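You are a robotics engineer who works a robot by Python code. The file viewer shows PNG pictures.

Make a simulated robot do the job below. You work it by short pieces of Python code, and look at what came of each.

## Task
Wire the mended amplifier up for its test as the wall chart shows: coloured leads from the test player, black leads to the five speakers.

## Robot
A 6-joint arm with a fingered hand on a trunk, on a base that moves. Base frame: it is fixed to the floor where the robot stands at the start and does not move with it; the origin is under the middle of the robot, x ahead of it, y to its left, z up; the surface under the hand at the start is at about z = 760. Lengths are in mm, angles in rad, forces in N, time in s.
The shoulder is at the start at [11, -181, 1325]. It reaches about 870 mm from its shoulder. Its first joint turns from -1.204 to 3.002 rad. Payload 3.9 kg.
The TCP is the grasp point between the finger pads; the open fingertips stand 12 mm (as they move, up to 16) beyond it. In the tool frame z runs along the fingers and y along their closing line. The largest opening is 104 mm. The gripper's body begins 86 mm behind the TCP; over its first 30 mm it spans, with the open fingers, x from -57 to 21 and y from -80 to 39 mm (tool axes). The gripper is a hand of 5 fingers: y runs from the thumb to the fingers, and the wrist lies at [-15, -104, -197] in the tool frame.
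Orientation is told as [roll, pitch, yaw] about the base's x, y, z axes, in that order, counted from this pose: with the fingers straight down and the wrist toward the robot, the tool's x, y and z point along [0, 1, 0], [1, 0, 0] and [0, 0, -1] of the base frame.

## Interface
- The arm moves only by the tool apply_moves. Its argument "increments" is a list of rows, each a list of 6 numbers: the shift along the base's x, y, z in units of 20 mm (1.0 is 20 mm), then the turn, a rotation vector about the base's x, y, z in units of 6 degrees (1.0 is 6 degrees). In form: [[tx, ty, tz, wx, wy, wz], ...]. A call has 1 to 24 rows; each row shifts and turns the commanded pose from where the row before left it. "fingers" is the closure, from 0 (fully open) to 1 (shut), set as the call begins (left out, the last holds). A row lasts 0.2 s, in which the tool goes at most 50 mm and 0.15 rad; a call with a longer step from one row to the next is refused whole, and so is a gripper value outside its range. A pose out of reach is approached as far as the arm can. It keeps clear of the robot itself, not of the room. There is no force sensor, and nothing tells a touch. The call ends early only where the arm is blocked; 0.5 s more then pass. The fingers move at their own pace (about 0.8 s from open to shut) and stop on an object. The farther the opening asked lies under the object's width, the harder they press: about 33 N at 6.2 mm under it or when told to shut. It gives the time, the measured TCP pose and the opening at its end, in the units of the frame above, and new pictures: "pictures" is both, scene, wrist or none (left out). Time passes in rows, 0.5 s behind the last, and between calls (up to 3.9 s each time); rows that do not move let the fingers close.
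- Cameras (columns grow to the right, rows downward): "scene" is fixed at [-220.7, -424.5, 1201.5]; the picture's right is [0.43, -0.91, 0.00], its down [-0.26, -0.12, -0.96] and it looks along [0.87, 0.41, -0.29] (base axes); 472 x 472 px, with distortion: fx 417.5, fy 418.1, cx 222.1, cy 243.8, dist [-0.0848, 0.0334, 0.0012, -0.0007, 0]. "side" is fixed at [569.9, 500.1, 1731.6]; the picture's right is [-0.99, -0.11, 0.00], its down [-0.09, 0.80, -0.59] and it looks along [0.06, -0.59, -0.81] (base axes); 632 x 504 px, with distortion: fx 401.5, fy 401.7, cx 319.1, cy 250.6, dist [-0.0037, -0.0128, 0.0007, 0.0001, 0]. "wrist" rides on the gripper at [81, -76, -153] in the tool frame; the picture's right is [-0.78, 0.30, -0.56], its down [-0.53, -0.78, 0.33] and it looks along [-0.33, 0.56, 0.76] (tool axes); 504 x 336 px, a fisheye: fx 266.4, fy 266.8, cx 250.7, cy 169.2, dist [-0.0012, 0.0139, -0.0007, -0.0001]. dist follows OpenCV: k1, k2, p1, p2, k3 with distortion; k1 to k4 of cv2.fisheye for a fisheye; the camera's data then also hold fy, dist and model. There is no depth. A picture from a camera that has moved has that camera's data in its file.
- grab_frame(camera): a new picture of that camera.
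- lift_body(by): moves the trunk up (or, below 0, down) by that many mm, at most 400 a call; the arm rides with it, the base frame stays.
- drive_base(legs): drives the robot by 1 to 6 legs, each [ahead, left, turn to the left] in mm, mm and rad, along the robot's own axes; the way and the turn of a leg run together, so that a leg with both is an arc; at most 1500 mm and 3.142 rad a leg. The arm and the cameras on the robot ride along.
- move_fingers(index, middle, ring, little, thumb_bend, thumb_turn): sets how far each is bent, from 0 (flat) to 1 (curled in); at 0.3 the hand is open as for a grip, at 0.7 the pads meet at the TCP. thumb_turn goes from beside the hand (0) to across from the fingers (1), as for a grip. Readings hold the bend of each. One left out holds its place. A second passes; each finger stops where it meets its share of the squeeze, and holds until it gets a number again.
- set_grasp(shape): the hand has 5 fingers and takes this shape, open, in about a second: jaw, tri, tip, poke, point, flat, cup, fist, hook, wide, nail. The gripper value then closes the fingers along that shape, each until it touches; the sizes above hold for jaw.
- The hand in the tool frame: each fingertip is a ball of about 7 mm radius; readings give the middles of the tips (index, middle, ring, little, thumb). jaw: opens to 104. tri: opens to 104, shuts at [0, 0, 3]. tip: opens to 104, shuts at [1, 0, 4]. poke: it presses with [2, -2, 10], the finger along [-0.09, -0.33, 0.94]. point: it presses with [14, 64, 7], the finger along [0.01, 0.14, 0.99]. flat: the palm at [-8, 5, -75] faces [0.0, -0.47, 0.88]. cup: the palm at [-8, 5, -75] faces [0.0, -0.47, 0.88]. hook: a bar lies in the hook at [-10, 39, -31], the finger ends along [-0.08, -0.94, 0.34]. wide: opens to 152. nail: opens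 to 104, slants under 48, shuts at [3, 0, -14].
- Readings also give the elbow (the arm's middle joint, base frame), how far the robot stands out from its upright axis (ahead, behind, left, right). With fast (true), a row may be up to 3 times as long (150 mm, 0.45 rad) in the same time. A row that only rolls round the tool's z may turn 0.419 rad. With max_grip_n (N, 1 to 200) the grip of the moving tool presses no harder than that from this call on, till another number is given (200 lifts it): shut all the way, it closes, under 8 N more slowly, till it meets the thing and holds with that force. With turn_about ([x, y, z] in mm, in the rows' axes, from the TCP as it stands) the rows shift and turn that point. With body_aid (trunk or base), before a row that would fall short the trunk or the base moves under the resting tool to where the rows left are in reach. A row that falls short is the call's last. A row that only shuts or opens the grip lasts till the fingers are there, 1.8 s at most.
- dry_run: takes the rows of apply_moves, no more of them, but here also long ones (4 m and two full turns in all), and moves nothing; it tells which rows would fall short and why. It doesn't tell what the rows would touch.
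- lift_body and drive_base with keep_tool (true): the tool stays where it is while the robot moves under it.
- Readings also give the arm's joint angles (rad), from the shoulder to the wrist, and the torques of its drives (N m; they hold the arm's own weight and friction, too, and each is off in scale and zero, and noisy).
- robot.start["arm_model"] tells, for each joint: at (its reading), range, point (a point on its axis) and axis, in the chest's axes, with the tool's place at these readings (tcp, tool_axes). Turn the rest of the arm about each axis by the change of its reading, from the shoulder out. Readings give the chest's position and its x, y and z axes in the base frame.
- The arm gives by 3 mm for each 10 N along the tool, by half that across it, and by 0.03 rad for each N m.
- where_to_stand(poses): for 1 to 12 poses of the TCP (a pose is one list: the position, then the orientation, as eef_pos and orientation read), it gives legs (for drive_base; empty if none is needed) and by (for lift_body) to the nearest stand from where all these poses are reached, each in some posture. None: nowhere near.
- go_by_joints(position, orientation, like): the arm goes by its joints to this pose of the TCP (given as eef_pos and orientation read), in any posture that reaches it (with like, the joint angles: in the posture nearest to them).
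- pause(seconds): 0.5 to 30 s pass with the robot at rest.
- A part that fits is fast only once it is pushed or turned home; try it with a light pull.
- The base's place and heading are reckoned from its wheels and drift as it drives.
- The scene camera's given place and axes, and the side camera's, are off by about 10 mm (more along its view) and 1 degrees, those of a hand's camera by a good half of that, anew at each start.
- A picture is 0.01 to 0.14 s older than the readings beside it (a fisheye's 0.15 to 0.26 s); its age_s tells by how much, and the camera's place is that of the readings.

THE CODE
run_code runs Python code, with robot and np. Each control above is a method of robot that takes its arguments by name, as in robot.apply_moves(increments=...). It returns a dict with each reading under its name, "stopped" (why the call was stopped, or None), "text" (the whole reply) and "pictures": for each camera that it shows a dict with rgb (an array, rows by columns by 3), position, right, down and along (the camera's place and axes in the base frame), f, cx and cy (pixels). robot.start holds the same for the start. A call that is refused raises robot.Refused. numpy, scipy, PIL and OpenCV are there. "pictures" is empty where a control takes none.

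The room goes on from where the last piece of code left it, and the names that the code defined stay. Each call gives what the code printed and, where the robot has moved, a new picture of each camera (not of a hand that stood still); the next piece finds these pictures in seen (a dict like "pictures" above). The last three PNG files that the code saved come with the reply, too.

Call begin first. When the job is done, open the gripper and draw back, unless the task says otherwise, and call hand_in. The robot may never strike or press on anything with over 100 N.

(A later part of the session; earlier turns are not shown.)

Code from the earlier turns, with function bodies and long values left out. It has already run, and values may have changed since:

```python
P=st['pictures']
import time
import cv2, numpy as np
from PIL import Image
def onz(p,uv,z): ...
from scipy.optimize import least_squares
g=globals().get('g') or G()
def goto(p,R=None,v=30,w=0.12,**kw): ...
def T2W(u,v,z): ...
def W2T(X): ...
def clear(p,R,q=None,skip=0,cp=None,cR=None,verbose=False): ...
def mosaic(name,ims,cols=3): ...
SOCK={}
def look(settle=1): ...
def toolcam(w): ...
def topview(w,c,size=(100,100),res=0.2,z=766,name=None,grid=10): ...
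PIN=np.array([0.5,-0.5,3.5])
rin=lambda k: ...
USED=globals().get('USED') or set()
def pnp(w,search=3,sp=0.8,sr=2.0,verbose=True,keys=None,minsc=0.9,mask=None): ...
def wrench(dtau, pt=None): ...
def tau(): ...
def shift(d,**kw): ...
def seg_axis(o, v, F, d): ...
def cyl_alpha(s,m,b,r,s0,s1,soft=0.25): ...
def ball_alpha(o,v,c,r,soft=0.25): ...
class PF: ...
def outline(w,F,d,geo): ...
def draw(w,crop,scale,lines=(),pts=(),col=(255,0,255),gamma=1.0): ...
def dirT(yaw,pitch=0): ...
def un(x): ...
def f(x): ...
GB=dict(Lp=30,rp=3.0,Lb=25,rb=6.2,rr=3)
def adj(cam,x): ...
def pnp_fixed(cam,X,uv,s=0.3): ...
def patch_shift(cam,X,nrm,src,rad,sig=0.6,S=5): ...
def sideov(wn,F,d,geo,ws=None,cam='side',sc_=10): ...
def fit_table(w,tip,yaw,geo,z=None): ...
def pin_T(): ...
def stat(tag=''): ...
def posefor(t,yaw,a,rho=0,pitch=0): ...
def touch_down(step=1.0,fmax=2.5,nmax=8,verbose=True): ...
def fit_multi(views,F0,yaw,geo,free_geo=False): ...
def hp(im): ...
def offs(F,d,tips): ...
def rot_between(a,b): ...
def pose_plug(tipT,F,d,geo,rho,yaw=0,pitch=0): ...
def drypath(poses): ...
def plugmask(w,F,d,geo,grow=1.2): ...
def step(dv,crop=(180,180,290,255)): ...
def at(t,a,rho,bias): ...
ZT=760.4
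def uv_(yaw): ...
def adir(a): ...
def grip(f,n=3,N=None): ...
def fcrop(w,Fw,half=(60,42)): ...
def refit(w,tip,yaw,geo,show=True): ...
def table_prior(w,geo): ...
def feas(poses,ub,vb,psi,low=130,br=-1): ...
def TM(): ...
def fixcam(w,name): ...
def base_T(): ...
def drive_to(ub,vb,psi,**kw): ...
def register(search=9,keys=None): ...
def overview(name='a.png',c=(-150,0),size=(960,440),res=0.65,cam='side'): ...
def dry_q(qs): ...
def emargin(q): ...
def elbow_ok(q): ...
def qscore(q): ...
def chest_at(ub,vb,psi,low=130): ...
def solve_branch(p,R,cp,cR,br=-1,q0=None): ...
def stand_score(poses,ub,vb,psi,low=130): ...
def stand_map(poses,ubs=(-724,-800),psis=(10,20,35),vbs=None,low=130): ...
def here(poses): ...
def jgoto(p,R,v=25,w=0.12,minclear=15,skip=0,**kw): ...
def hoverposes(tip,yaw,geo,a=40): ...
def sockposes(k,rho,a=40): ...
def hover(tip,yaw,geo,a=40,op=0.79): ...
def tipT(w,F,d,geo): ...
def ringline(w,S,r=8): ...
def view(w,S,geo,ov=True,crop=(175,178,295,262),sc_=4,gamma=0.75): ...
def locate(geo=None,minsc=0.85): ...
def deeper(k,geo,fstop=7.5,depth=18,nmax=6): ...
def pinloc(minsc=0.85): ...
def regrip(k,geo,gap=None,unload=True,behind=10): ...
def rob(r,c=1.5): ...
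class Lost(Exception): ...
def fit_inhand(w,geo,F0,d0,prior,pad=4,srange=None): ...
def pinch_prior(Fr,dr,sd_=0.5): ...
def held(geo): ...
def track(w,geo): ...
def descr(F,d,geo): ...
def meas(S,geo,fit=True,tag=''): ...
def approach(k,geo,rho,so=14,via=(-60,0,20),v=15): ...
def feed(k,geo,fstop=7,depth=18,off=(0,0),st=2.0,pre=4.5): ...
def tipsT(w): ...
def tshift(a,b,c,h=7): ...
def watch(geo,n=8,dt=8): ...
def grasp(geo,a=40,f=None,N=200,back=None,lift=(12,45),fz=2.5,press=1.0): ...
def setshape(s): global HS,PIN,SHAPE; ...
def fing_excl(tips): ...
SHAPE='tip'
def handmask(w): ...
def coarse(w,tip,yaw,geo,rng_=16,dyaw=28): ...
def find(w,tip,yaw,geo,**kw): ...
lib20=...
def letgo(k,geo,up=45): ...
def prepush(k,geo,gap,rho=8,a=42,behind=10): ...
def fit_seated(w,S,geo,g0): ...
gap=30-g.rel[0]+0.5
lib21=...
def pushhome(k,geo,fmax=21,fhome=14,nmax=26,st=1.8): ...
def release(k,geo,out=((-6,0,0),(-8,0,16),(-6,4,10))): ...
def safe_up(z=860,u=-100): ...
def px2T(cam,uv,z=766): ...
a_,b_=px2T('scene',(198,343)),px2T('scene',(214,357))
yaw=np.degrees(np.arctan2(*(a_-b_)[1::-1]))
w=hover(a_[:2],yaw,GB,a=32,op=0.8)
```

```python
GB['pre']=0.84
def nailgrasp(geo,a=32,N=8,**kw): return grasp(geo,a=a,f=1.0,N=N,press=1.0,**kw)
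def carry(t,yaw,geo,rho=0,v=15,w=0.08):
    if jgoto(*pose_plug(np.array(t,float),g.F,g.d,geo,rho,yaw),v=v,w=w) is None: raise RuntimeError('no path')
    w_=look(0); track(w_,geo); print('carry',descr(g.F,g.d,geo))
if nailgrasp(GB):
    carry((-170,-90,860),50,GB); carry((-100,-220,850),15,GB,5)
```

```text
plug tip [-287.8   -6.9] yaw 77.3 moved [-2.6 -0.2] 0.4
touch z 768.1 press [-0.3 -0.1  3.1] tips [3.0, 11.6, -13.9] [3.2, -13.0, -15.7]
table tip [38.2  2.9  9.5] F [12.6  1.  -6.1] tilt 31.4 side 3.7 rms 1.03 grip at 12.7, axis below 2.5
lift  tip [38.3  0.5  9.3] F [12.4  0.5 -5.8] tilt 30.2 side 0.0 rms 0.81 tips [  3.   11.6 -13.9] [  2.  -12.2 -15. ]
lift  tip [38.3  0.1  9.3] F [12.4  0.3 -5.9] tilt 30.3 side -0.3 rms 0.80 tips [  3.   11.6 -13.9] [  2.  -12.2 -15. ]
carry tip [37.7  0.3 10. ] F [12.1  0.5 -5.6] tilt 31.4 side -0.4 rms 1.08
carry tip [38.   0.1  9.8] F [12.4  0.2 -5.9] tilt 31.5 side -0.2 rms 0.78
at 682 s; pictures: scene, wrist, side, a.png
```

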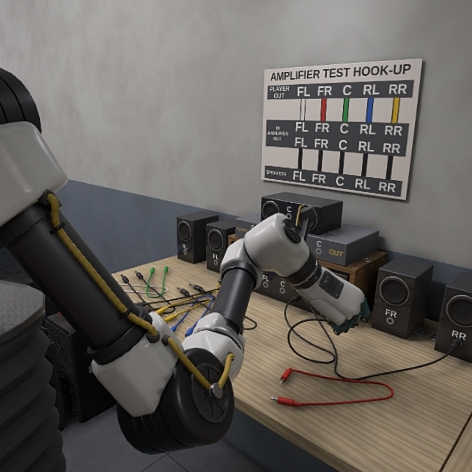

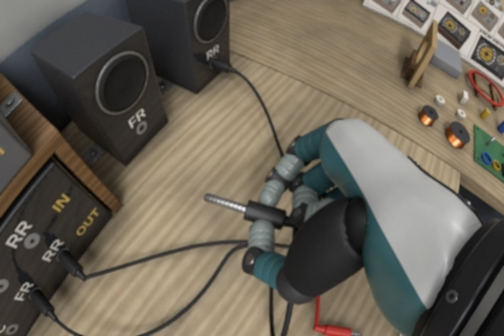

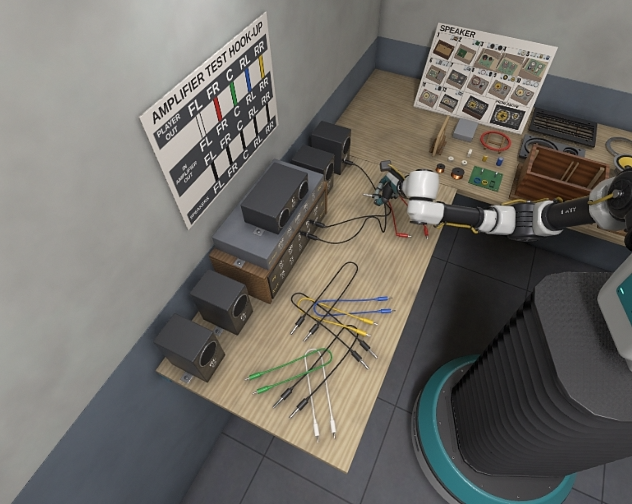

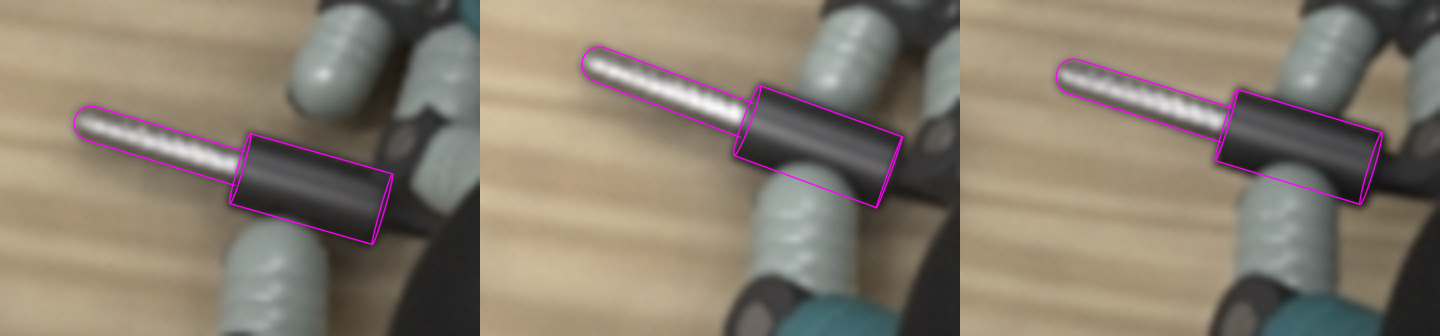

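```python
def plugin(k,geo,rho,depth=16.5,so=18):
    S=SOCK[k]; ps=pose_plug(S+[depth+1,0,0],g.F,g.d,geo,rho); q=solve_branch(*ps,g.cp,g.cR,q0=g.q); c=clear(*ps,q,skip=4); print('clear',c,'score',round(qscore(q),2))
    if c[0]<2 and c[1]!='table': raise RuntimeError('tight')
    approach(k,geo,rho,so=so); rel,Fz=feed(k,geo,depth=depth,fstop=6)
    import shutil; shutil.copy('a.png','b.png')
    return rel,Fz
def finish(k,geo,rho=8,**kw):
    gap=geo['Lp']-g.rel[0]+0.5
    letgo(k,geo); prepush(k,geo,gap,rho); e,Fz=pushhome(k,geo,**kw); return release(k,geo)
rel,Fz=plugin('sFR',GB,10)
if rel[0]>12: finish('sFR',GB,10)
```

```text
clear (20.1, 'FR', 4) score 0.1
 rings 1 tip [37.8  0.4 10.5] F [12.4  0.4 -5.4] tilt 32.1 side -0.1 rms 0.94 | rel [-33.    1.2  -0.6] ang [ 0.1 -0.4]
 rings 1 tip [38.2  0.1  9.9] F [12.5  0.3 -5.6] tilt 31.1 side -0.3 rms 0.99 | rel [-16.6   0.7  -0.8] ang [0.2 0.8]
 rings 1 tip [38.2  0.1  9.9] F [12.6  0.3 -5.6] tilt 31.1 side -0.4 rms 0.99 | rel [-16.   -0.4   0.1] ang [0.2 0.8]
 rings 0  | rel [-4.   0.6  0.6] ang [0.2 0.8]
-2.7(-0.1,0.2):0.2 -0.2(-1.0,-0.8):-1.5 1.4(0.5,-0.9):-0.6 2.6(1.3,0.6):-0.6 6.5(-0.4,0.7):-1.5 6.4(0.1,-0.8):-0.4 8.3(-1.2,0.1):-0.9 10.6(-1.1,0.7):0.9 11.3(-0.4,1.0):2.5 13.0(-1.1,-0.5):1.8 17.0(0.1,-1.4):1.4
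 pin [   5.1 -259.4  792.9] open 9.8 idx [  3.   11.6 -13.9] thb [  1.9 -12.4 -16.2] tau [18.17  6.49  8.82 -1.49  0.83  0.15]
gap 14.9 dv -0.3 yaw -0.8 rings 0; tips [1.1, 7.1, 3.5] [0.2, -6.8, 1.5] F [ 0.6 -0.3 -0.2]
-24.6:1/-1 -23.0:3/0 -21.1:3/-0 -19.2:5/-0 -18.7:6/-0 -19.4:8/-0 -16.9:9/0 -16.5:12/1 -15.0:13/2 -12.1:12/2 -10.9:13/2 -8.5:9/0 -5.0:11/2 -4.7:15/1
end rel [-4.6 -1.1 -0.9] [-14.8   0.2   1.1] [1.5, 6.3, 2.8] [-1.2, -9.0, 2.9]
final gap [ 0.3 -1.1  1. ] rings 0 cost 0.25
at 730 s; pictures: scene, wrist, side, b.png, a.png
```

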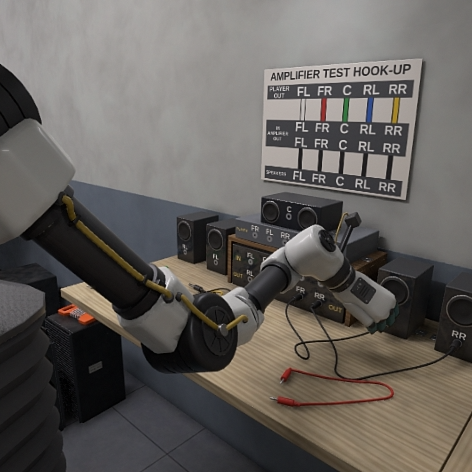

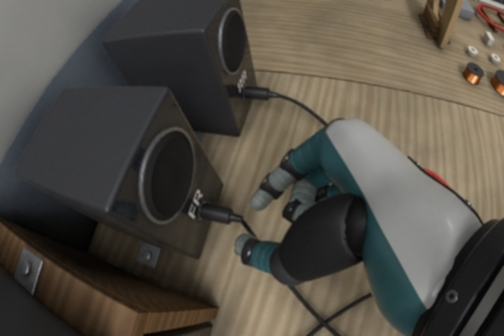

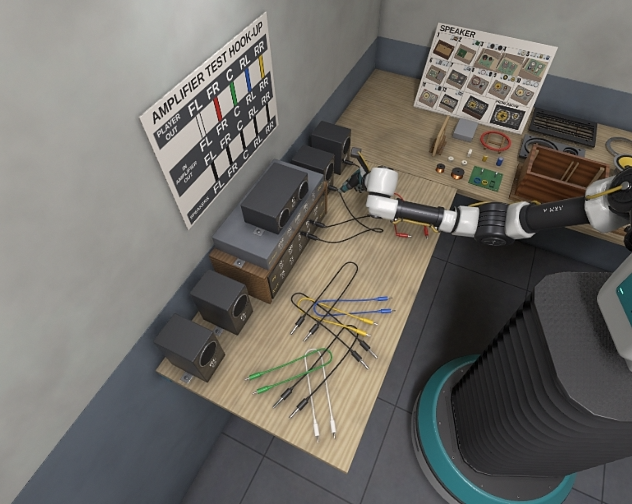

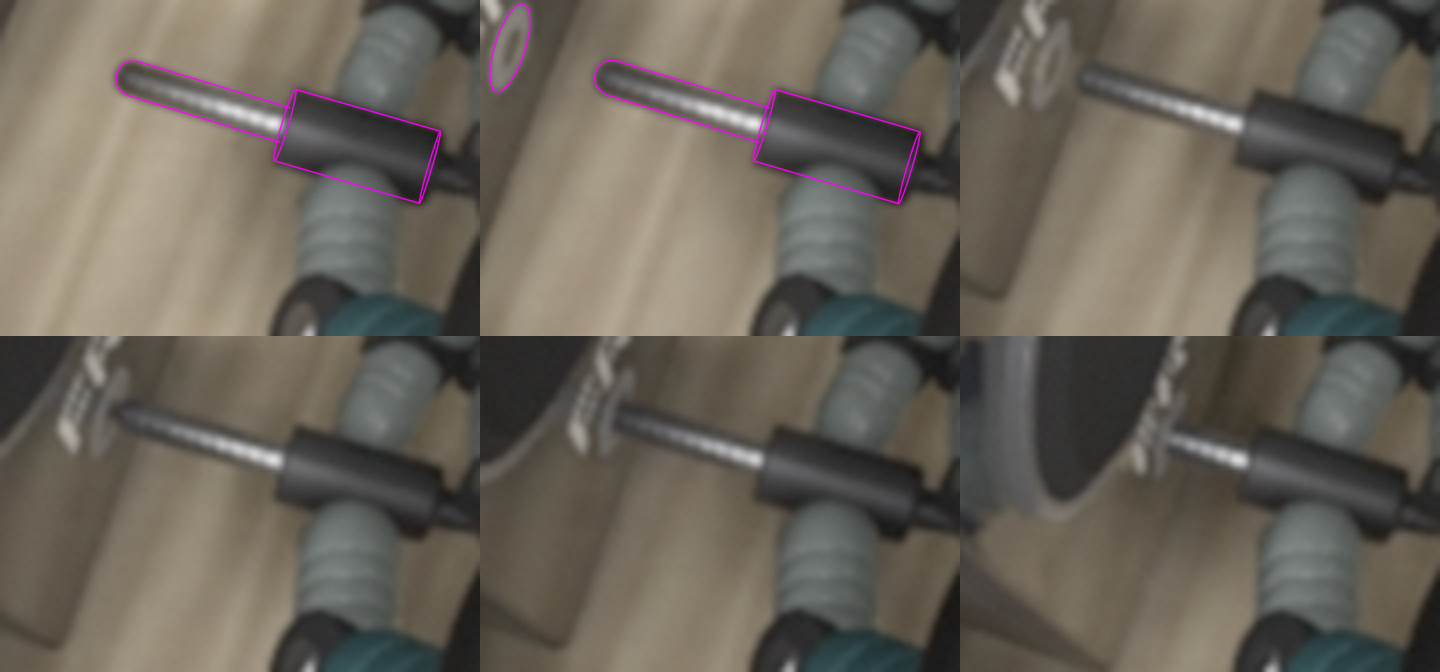

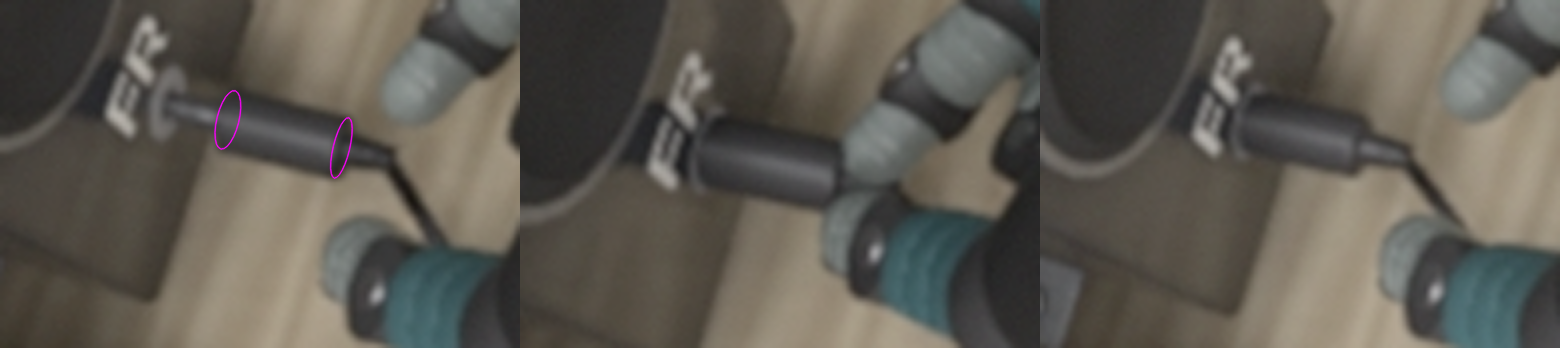

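```python
safe_up(880,-110); jgoto(*posefor((-230,-60,930),75,20))
drive_to(-760,270,24); w=register()
jgoto(*posefor((-150,60,900),90,10)); w1=pnp(look(),verbose=False)
jgoto(*posefor((-150,230,900),90,10)); w2=pnp(look(),verbose=False)
Image.fromarray(np.hstack([topview(w2,(-175,335),(230,310),0.33,z=764,grid=20),topview(w1,(-175,135),(230,310),0.33,z=764,grid=20)])).save('a.png')
```

```text
base [-752.2  269.9   24. ]
pnp ['iFL', 'iFR', 'iRR', 'oRL', 'pFR', 'pFL', 'pRR', 'pRL', 'pC', 'sC', 'sFL', 'sRL'] rms 0.05 max 0.12 d(uvz) [ 1.34  4.46 -0.74] rot [ 0.7  1.8 -2.2] sd [0.16 0.19 0.31]
pnp ['iFL', 'iFR', 'iRR', 'oRL', 'pFR', 'pFL', 'pRR', 'pRL', 'pC', 'sC', 'sFL', 'sRL'] rms 0.05 max 0.14 d(uvz) [ 0.22 -1.63 -0.95] rot [2.9 1.1 0. ] sd [0.16 0.19 0.3 ]
frame -19.61350572857321 [ 705.11 -174.02    0.13] base [-750.4  273.9   23.9]
at 743 s; pictures: scene, wrist, side, a.png
```

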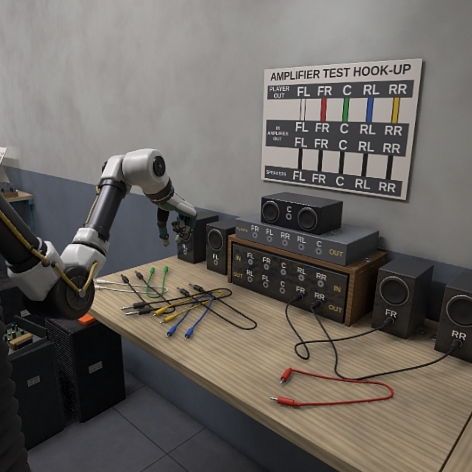

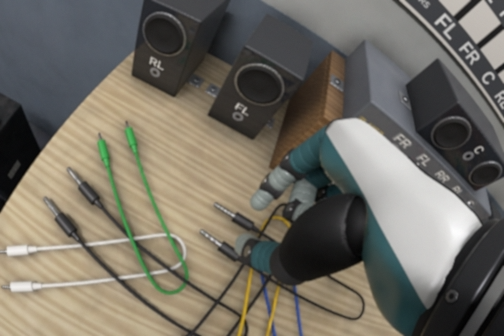

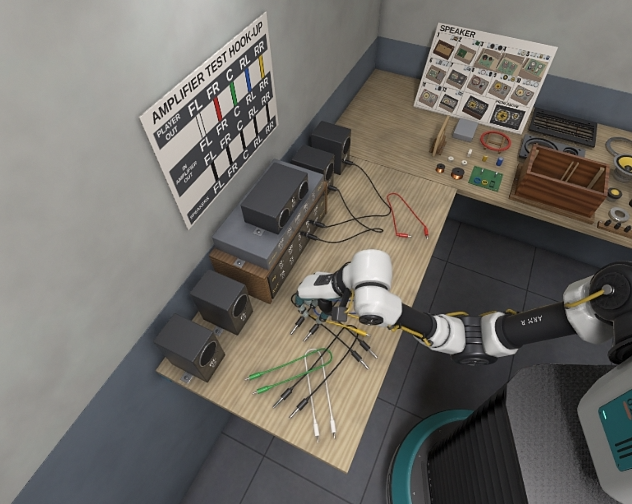

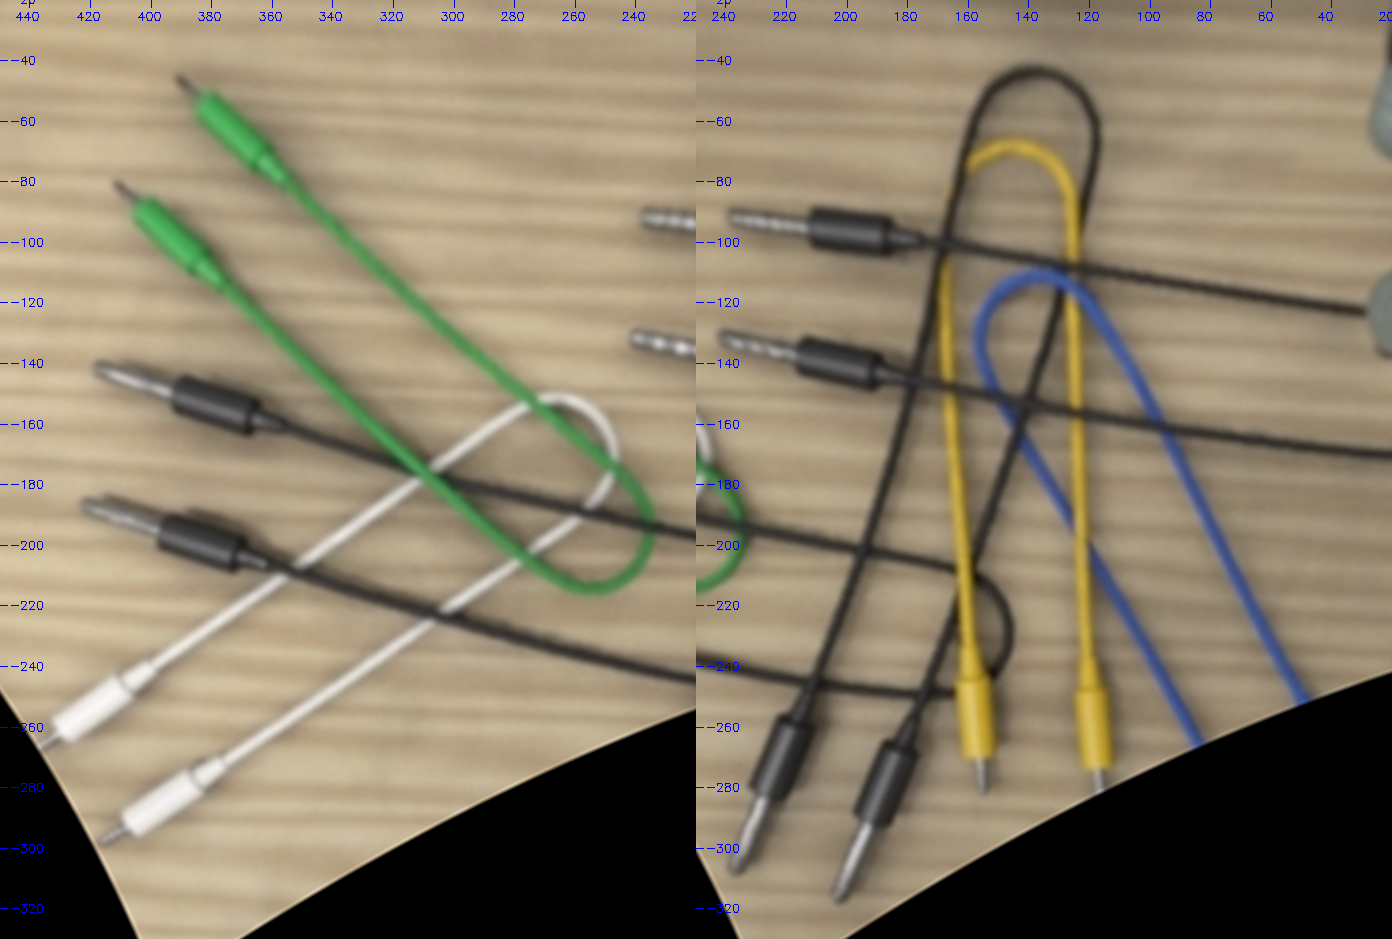

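```python
lib22 = r'''
def withshape(s,fn):
    global PIN
    old=PIN; PIN=np.array([0.5,-0.5,3.5]) if s=='tip' else np.array([2.7,-0.3,-14.4])
    try: return fn()
    finally: PIN=old
def pickposes(tip,yaw,geo): return withshape('nail',lambda:hoverposes(tip,yaw,geo,32)[0:3:2])
def plugposes(k,rho):
    S=SOCK[k]
    return withshape('nail',lambda:[posefor(S+[-100,0,20],0,32,rho),posefor(S+[-20,0,0],0,32,rho)])+withshape('tip',lambda:[posefor(S+[-85,5,55],0,42,rho),posefor(S+[-28,0,0],0,42,rho)])
def best_stand(poses,ubs=(-700,-740,-780,-820),psis=(15,25,35,45,55),vbs=None,cap=0.2,top=4):
    b=base_T(); vm=np.mean([W2T(p)[1] for p,R in poses]); res=[]
    s=stand_score(poses,*b); print('here %.2f'%s,np.round(b))
    if s>=0.08: return None
    for ub in ubs:
        for psi in psis:
            for vb in (vbs if vbs is not None else np.round(vm/10)*10+np.arange(-300,301,60)):
                if vb<-130 or vb>430: continue
                s=stand_score(poses,ub,vb,psi)
                if s>0: res.append((min(s,cap)-np.hypot(ub-b[0],vb-b[1])/5000-abs(psi-b[2])/1000,round(s,2),ub,float(vb),psi))
    res.sort(reverse=True); print([r[1:] for r in res[:top]]); return res[0][2:] if res else False
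'''
open('lib22.py','w').write(lib22); exec(lib22)
for q in ((122,402),(82,422),(62,425),(20,452)): print(px2T('scene',q,0))
t0=time.time(); st_=best_stand(pickposes((-92,239),84,GB)+pickposes((-131,242),79,GB)+plugposes('oC',8)); print(time.time()-t0)
```

```text
[ 21.46 825.13  -0.13]
[-169.15  830.23   -0.13]
[-237.19  870.38   -0.13]
[-419.77  841.28   -0.13]
here 0.31 [-750.  274.   24.]
0.03532671928405762
at 743 s; pictures: none, as the robot has not moved
```

```python
lib23 = r'''
def grasp(geo,a=32,f=1.0,N=8,back=None,lift=(12,45),fz=2.5,press=1.0,hmax=9.3):
    back=geo['Lb']/2 if back is None else back
    FT,yw=g.FT,g.yw; c=FT-back*uv_(yw); ims=[]
    goto(*posefor((c[0],c[1],788),yw,a),v=10); goto(*posefor((c[0],c[1],775),yw,a),v=6)
    w=look(); tip,yw2=refit(w,(FT+geo['Lp']*uv_(yw))[:2],yw,geo); ims.append(g.im)
    if np.linalg.norm(g.FT-FT)>4.5: print('fit jumped'); mosaic('a.png',ims); return False
    c=g.FT-back*uv_(yw2)
    for tr in range(3):
        goto(*posefor((c[0],c[1],772),yw2,a),v=6); t0=tau()
        Fz=touch_down(fmax=fz,nmax=10,verbose=False); wp=pnp(look(0),verbose=False)
        h=W2T(wp['p']+wp['R']@PIN)[2]-ZT; print('tilt',a,'tips above table %.1f'%h,'rings',wp['nr'],Fz.round(1))
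        if h<hmax+(0 if wp['nr']>=3 else 0.7) or tr==2: break
        shift((0,0,6)); a-=3
    grip(geo['pre'],2,N); shift((0,0,-press)); grip(f,5,N); print('press',wrench(tau()-t0).round(1),'tips',g.r['fingertips'][0],g.r['fingertips'][4])
    wb=look(0); a0=adir(a); wp=pnp(wb,verbose=False)
    if wp['nr']>=3: wb=wp
    g.FA,g.dA,s=fit_inhand(wb,geo,PIN+a0*back+2*np.array([-a0[2],0,a0[0]]),a0,table_prior(wb,geo)); g.F,g.d=g.FA.copy(),g.dA.copy(); g.wtab=wb
    print('table',descr(g.F,g.d,geo),offs(g.F,g.d,wb['tips'])); ims.append(draw(wb,(185,175,305,259),4,outline(toolcam(wb),g.F,g.d,geo))); mosaic('a.png',ims)
    for dz in lift:
        shift((0,0,dz),n=3); w=look(0); track(w,geo); t=w['tips']
    print('lift ',descr(g.F,g.d,geo),'tips',t[0],t[4])
    ims.append(draw(w,(185,175,305,259),4,outline(toolcam(w),g.F,g.d,geo))); mosaic('a.png',ims); g.gims=ims
    return True
def carry(t,yaw,geo,rho=0,v=15,w=0.08):
    if jgoto(*pose_plug(np.array(t,float),g.F,g.d,geo,rho,yaw),v=v,w=w) is None: raise RuntimeError('no path')
    w_=look(0); track(w_,geo); print('carry',descr(g.F,g.d,geo))
def plugin(k,geo,rho,depth=16.5,so=18,**kw):
    S=SOCK[k]; ps=pose_plug(S+[depth+1,0,0],g.F,g.d,geo,rho); q=solve_branch(*ps,g.cp,g.cR,q0=g.q); c=clear(*ps,q,skip=4); print('clear',c,'score',round(qscore(q),2))
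    if c[0]<2 and c[1]!='table': raise RuntimeError('tight')
    approach(k,geo,rho,so=so); rel,Fz=feed(k,geo,depth=depth,fstop=6,**kw)
    mosaic('b.png',[g.ims[1],g.ims[3],g.ims[-1]]); return rel,Fz
def finish(k,geo,rho=8,**kw):
    gap=geo['Lp']-g.rel[0]+0.5
    letgo(k,geo); prepush(k,geo,gap,rho); e,Fz=pushhome(k,geo,**kw); return release(k,geo)
def tonail():
    if SHAPE!='nail':
        assert pin_T()[2]>825; setshape('nail')
    grip(0.8,5,200)
def pick(tip,yaw,geo,a=32,op=0.8,**kw):
    tonail(); w=hover(tip,yaw,geo,a=a,op=op); sc,t,y=coarse(w,tip,yaw,geo); print('coarse %.2f'%sc,end=' '); t2,y2=refit(w,t,y,geo)
    if sc<0.4 or np.linalg.norm(t2-t)>3: topview(w,tip,(140,120),0.3,name='a.png'); raise RuntimeError('not found')
    return grasp(geo,a=a,**kw)
'''
open('lib23.py','w').write(lib23); exec(lib23)
pick((-92,239),84,GB,a=31)
```

```text
coarse 0.56 plug tip [-92.6 239. ] yaw 83.4 moved [-0.1  0. ] -0.6
plug tip [-92.  238.7] yaw 83.6 moved [ 0.6 -0.3] 0.2
goto err [-0.05  0.41  4.7 ] 
tilt 31 tips above table 16.5 rings 7 [-1.1 -0.8  5. ]
goto err [0.57 0.36 4.15] 
tilt 28 tips above table 16.2 rings 8 [ 3.  -0.   4.1]
goto err [-0.61  0.23  3.96] 
tilt 25 tips above table 15.5 rings 8 [-3.9  0.1  4. ]
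press [-0.7 -2.  -8.9] tips [3.4, 11.5, -14.3] [3.0, -13.2, -16.1]
table tip [43.   0.4  5.3] F [16.  -0.4 -7.8] tilt 25.8 side 1.5 rms 1.12 grip at 14.8, axis below 1.1
lift  tip [42.6  0.6  7.2] F [15.8 -0.3 -6.2] tilt 26.6 side 1.7 rms 0.96 tips [  3.3  11.7 -13.1] [  3.  -13.2 -16.1]
at 769 s; pictures: scene, wrist, side, a.png
```

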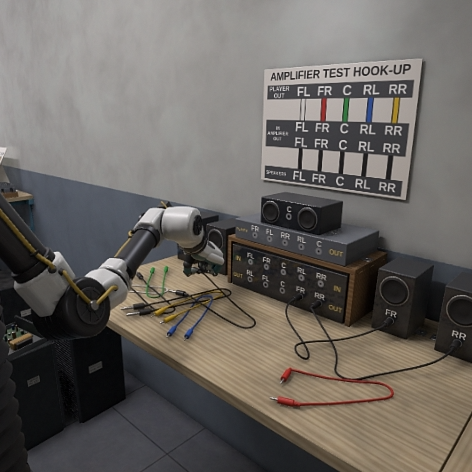

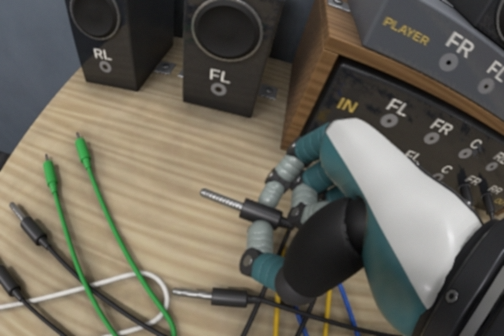

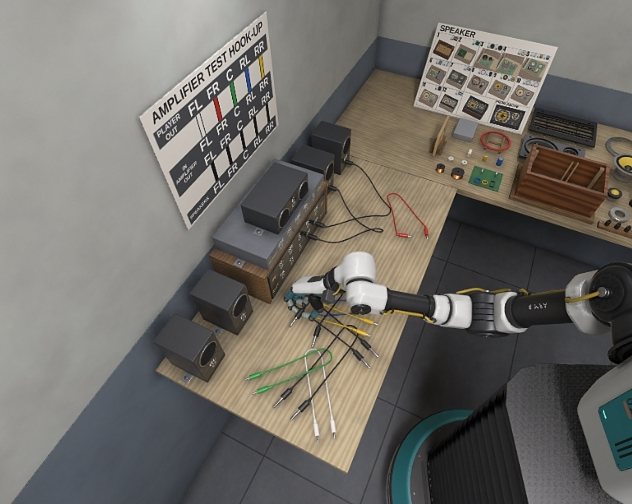

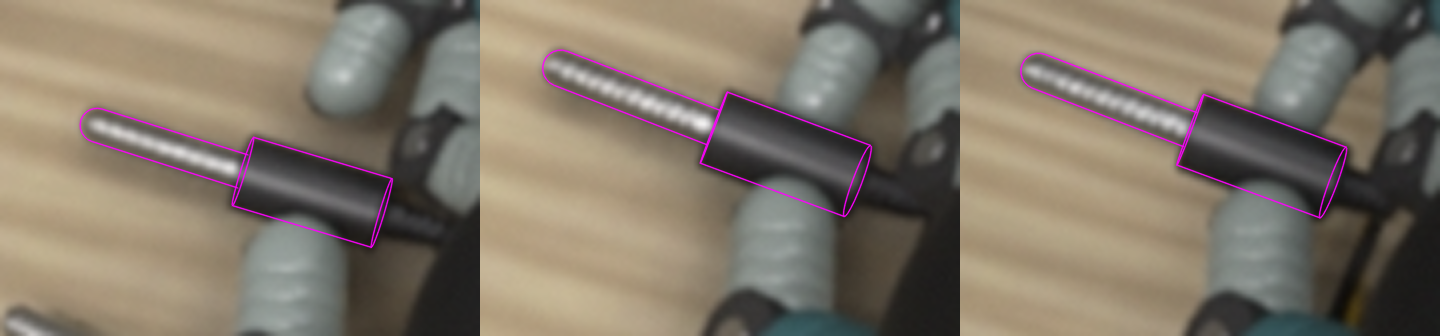

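```python
carry((-75,60,830),25,GB,5)
rel,Fz=plugin('oC',GB,12,depth=12.5,so=20)
if rel[0]>11: finish('oC',GB,8)
```

```text
carry tip [42.1  0.6  8.3] F [15.7 -0.3 -6. ] tilt 28.4 side 1.7 rms 0.99
clear (18.0, 'spkC', 20) score 0.33
 rings 7 tip [42.5 -0.4  7.9] F [15.9 -1.1 -6. ] tilt 27.5 side 1.2 rms 1.05 | rel [-34.2   1.7  -0.1] ang [0.3 0.8]
 rings 9 tip [43.  -0.2  6.7] F [16.1 -0.7 -6.6] tilt 26.4 side 1.0 rms 0.91 | rel [-20.7  -0.4   2.1] ang [-0.2  1.1]
 rings 9 tip [43.  -0.2  6.6] F [16.1 -0.7 -6.7] tilt 26.4 side 1.0 rms 0.83 | rel [-20.   -0.5   0.3] ang [-0.2  1.2]
 rings 5  | rel [-4.3  0.2 -0.7] ang [-0.3  1.1]
 rings 5  | rel [-4.5 -0.1  0.2] ang [-0.3  1.1]
-2.1(-0.3,-0.4):-0.1 -0.1(-0.1,0.3):-0.5 2.0(0.3,0.2):-0.7 4.0(0.1,-0.1):-0.5 5.2(-0.1,-0.0):-0.7 7.0(-0.0,-0.7):-0.3 9.3(-0.1,0.3):-0.2 10.7(0.1,-0.3):1.6 12.6(-0.8,0.5):2.0
 pin [-31.3   0.2 793.1] open 9.4 idx [  4.3  11.3 -14.4] thb [  2.2 -13.4 -16.8] tau [16.02  7.71  8.87 -1.52  0.86  0.18]
gap 18.3 dv 0.7 yaw -0.3 rings 13; tips [1.2, 9.0, 4.2] [-0.1, -11.0, 3.1] F [-0.3 -0.1  0.2]
-26.3:1/1 -26.2:1/1 -23.4:3/1 -23.2:4/1 -20.5:3/-1 -19.7:3/-0 -18.6:6/0 -18.0:8/1 -17.4:10/1 -15.9:14/2 -15.1:15/1 -11.6:12/1 -8.8:11/0 -8.3:12/1 -6.9:11/1 -6.3:14/1 -6.1:17/-0
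end rel [-5.1  0.4 -1.2] [-17.    0.4  -0.1] [1.6, 6.1, 3.0] [-0.5, -7.2, 3.4]
final gap [-0.3 -0.   1.1] rings 12 cost 0.17
at 820 s; pictures: scene, wrist, side, b.png, a.png
```

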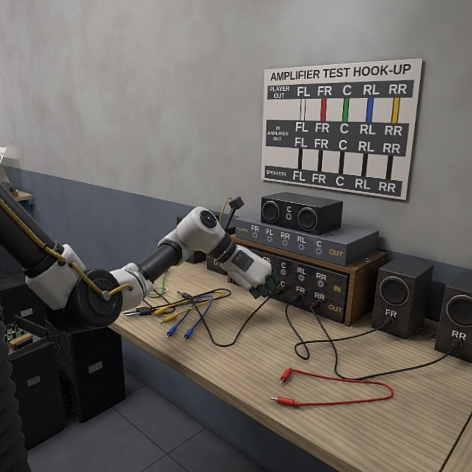

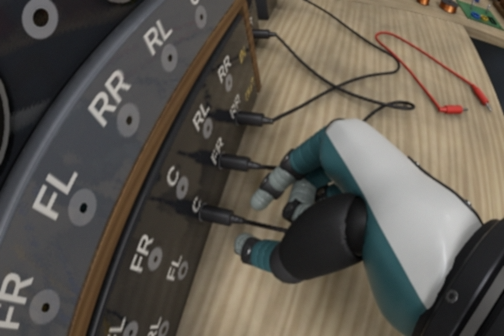

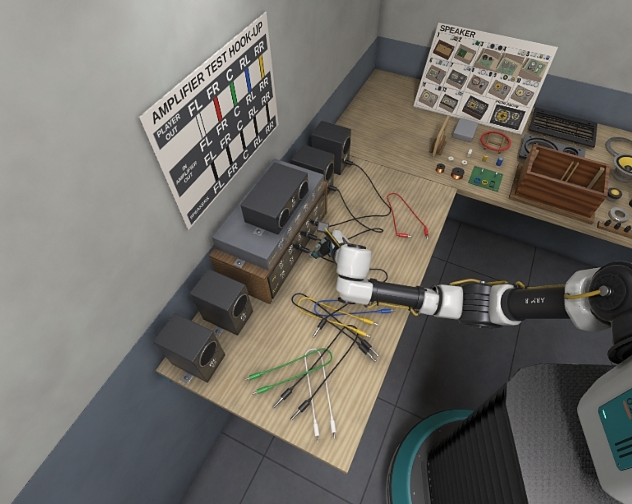

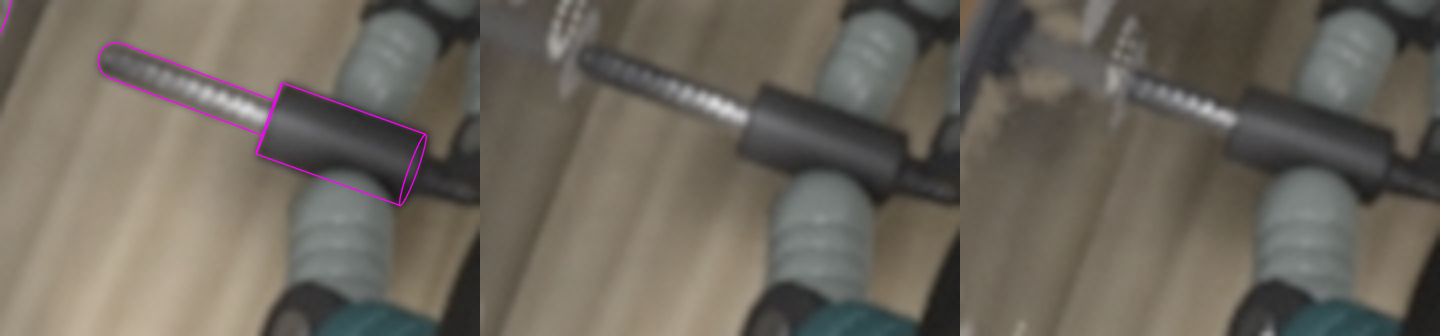

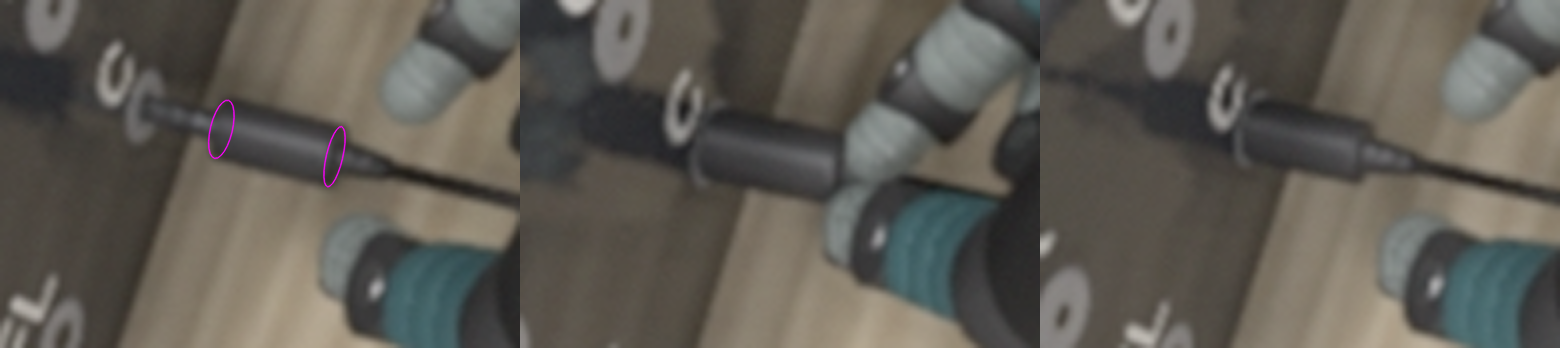

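```python
safe_up(860,-100); jgoto(*posefor((-190,20,910),90,10)); w1=pnp(look(),verbose=False)
topview(w1,(-185,110),(330,330),0.36,z=764,grid=20,name='a.png');
```

```text
jgoto: no good posture None
at 821 s; pictures: scene, wrist, side, a.png
```

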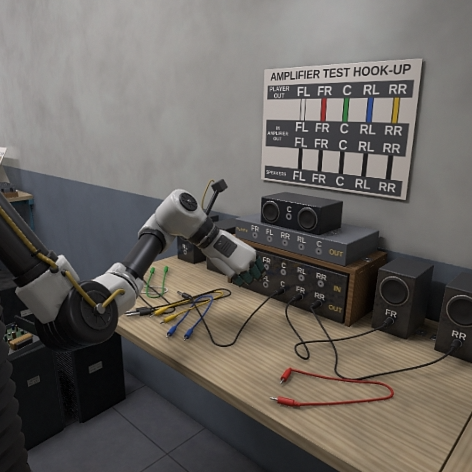

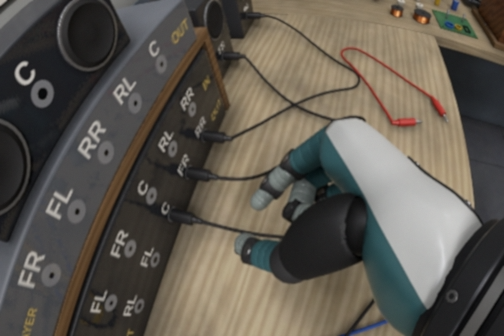

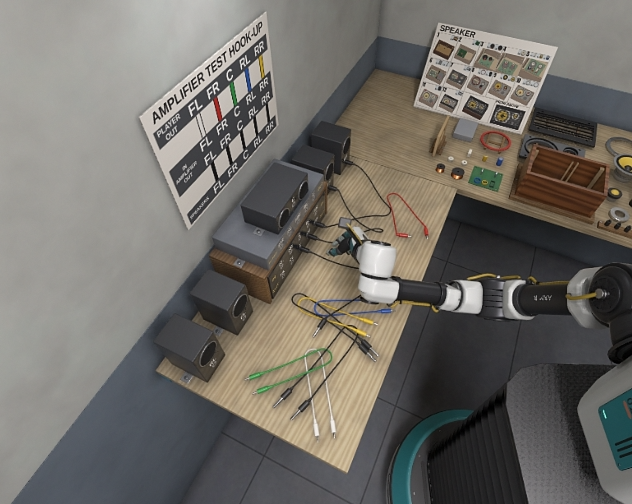

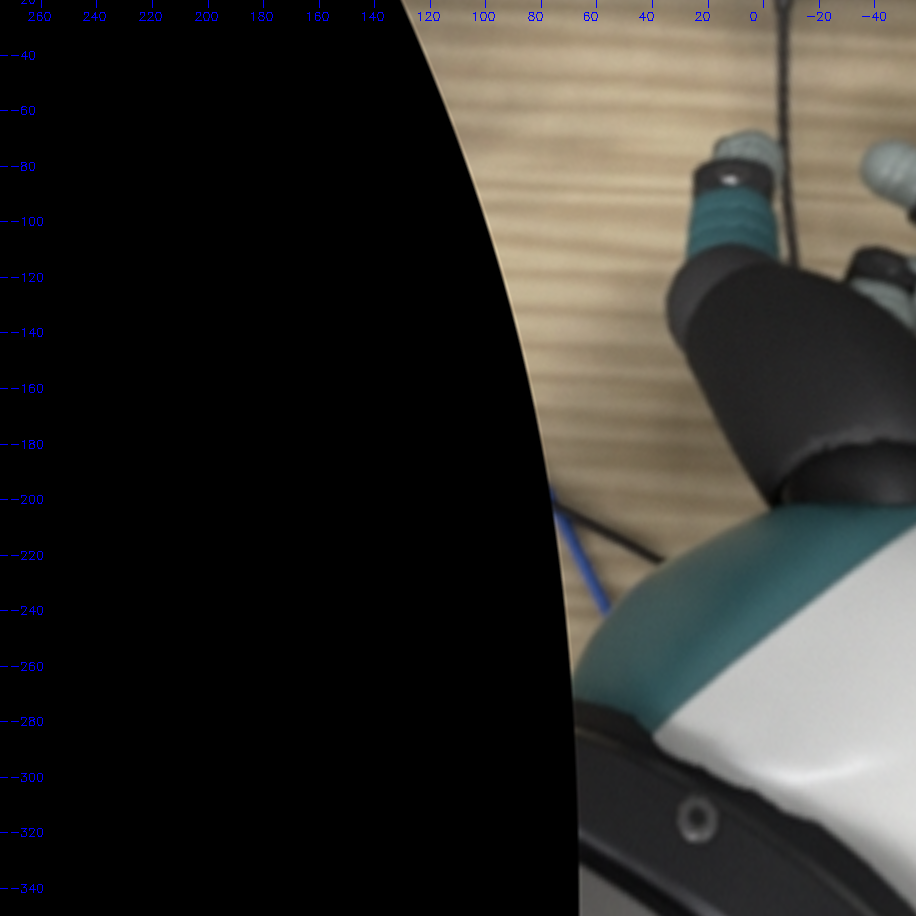

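```python
jgoto(*posefor((-160,60,900),90,10)); w1=pnp(look(),verbose=False)
topview(w1,(-185,140),(260,310),0.4,z=764,grid=20,name='a.png');
```

```text
jgoto: no good posture None
at 822 s; pictures: scene, wrist, side, a.png
```

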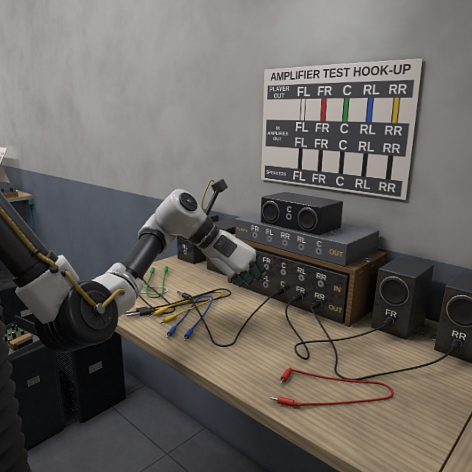

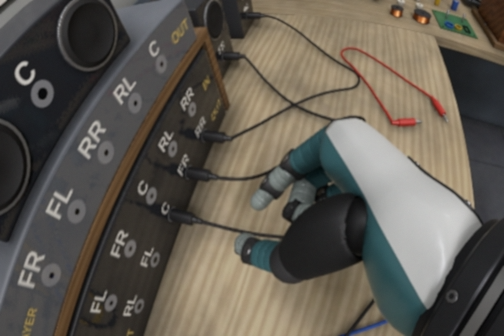

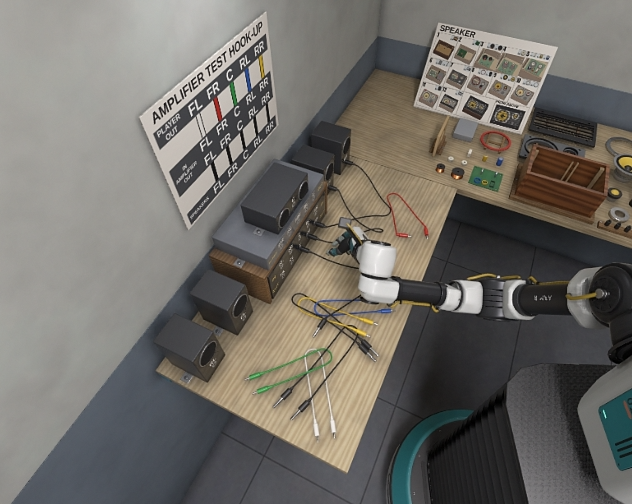

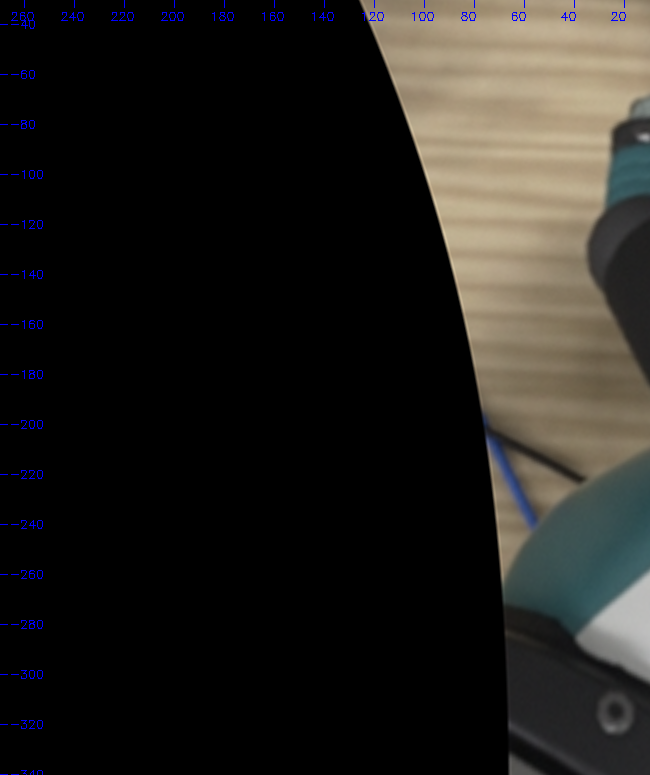

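```python
def J(*a,**k):
    if jgoto(*a,**k) is None: raise RuntimeError('jgoto failed')
def frompx(cam,tip,rear,z=766):
    a_,b_=px2T(cam,tip,z),px2T(cam,rear,z); return a_[:2],float(np.degrees(np.arctan2(*(a_-b_)[1::-1])))%360
tip,yaw=frompx('side',(314,336),(323,323)); print(tip,yaw,here(pickposes(tip,yaw,GB)))
tonail(); J(*posefor((-150,130,850),85,32)); w1=pnp(look(),verbose=False)
topview(w1,(-185,170),(240,290),0.4,z=764,grid=20,name='a.png');
```

```text
[-150.65  217.74] 82.87203977783122 [0.48, 0.44]
at 829 s; pictures: scene, wrist, side, a.png
```

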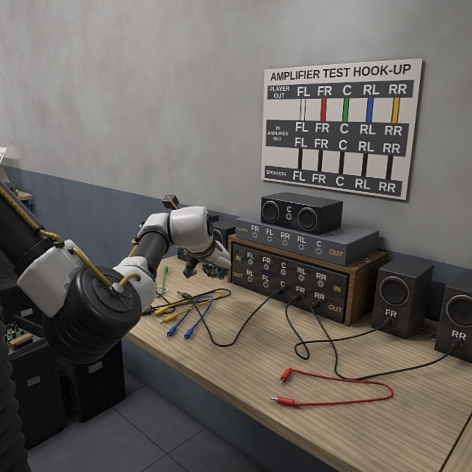

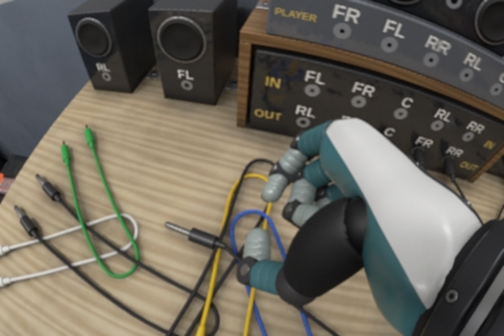

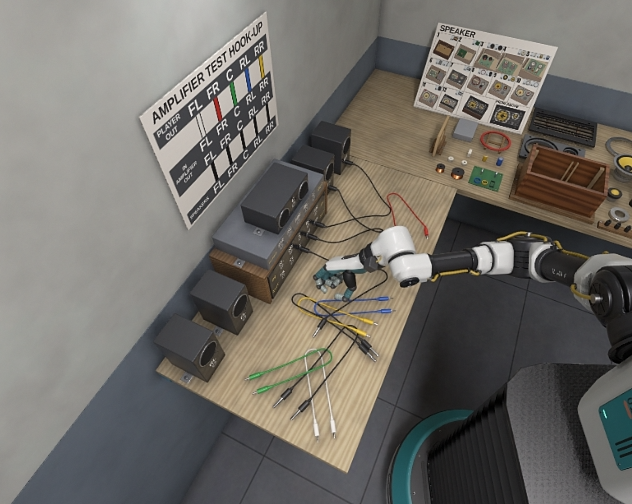

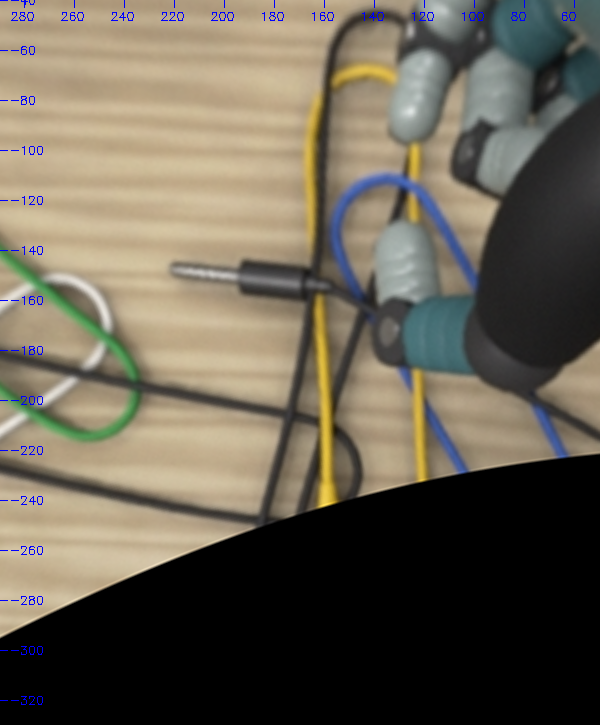

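```python
lib24 = r'''
def place(tip,yaw,geo,v=15):
    carry((tip[0],tip[1],800),yaw,geo,v=v)
    goto(*pose_plug(np.array([tip[0],tip[1],ZT+geo['rb']+2.5]),g.F,g.d,geo,0,yaw),v=8)
    grip(0.79,4,200); shift((0,0,15),n=2); w=look(0); Image.fromarray(draw(w,(170,165,320,285),3)).save('b.png'); shift((0,0,50),n=3)
def J(*a,**k):
    if jgoto(*a,**k) is None: raise RuntimeError('jgoto failed')
def px2T(cam,uv,z=766): return W2T(onz(fixcam(dict(P[cam]),cam),uv,z)[0])
def frompx(cam,tip,rear,z=766):
    a_,b_=px2T(cam,tip,z),px2T(cam,rear,z); return a_[:2],float(np.degrees(np.arctan2(*(a_-b_)[1::-1])))%360
'''
open('lib24.py','w').write(lib24); exec(lib24)
for t,y in (((-285,-60),80),((-270,-60),100),((-270,-50),115)): print(here(pickposes(t,y,GB)))
pick((-147,221),84,GB,a=26,back=10,hmax=10.5)
```

```text
[None, None]
[None, None]
[None, None]
coarse 0.53 plug tip [-146.9  221. ] yaw 84.2 moved [-0.4 -0. ] 0.2
plug tip [-147.8  220.9] yaw 84.6 moved [-0.9 -0.1] 0.4
tilt 26 tips above table 8.0 rings 8 [-2.7 -1.6  4.4]
press [-0.6  0.   5.1] tips [2.5, 11.0, -14.2] [2.5, -13.2, -16.9]
table tip [40.8  3.2  5.9] F [14.2  0.3 -7.7] tilt 27.0 side 5.5 rms 1.16 grip at 14.1, axis below 1.7
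lift  tip [40.8  1.1  7. ] F [13.8  0.  -6.1] tilt 26.1 side 2.1 rms 1.21 tips [  4.4  10.1 -12.4] [  1.7 -13.9 -14.9]
at 845 s; pictures: scene, wrist, side, a.png
```

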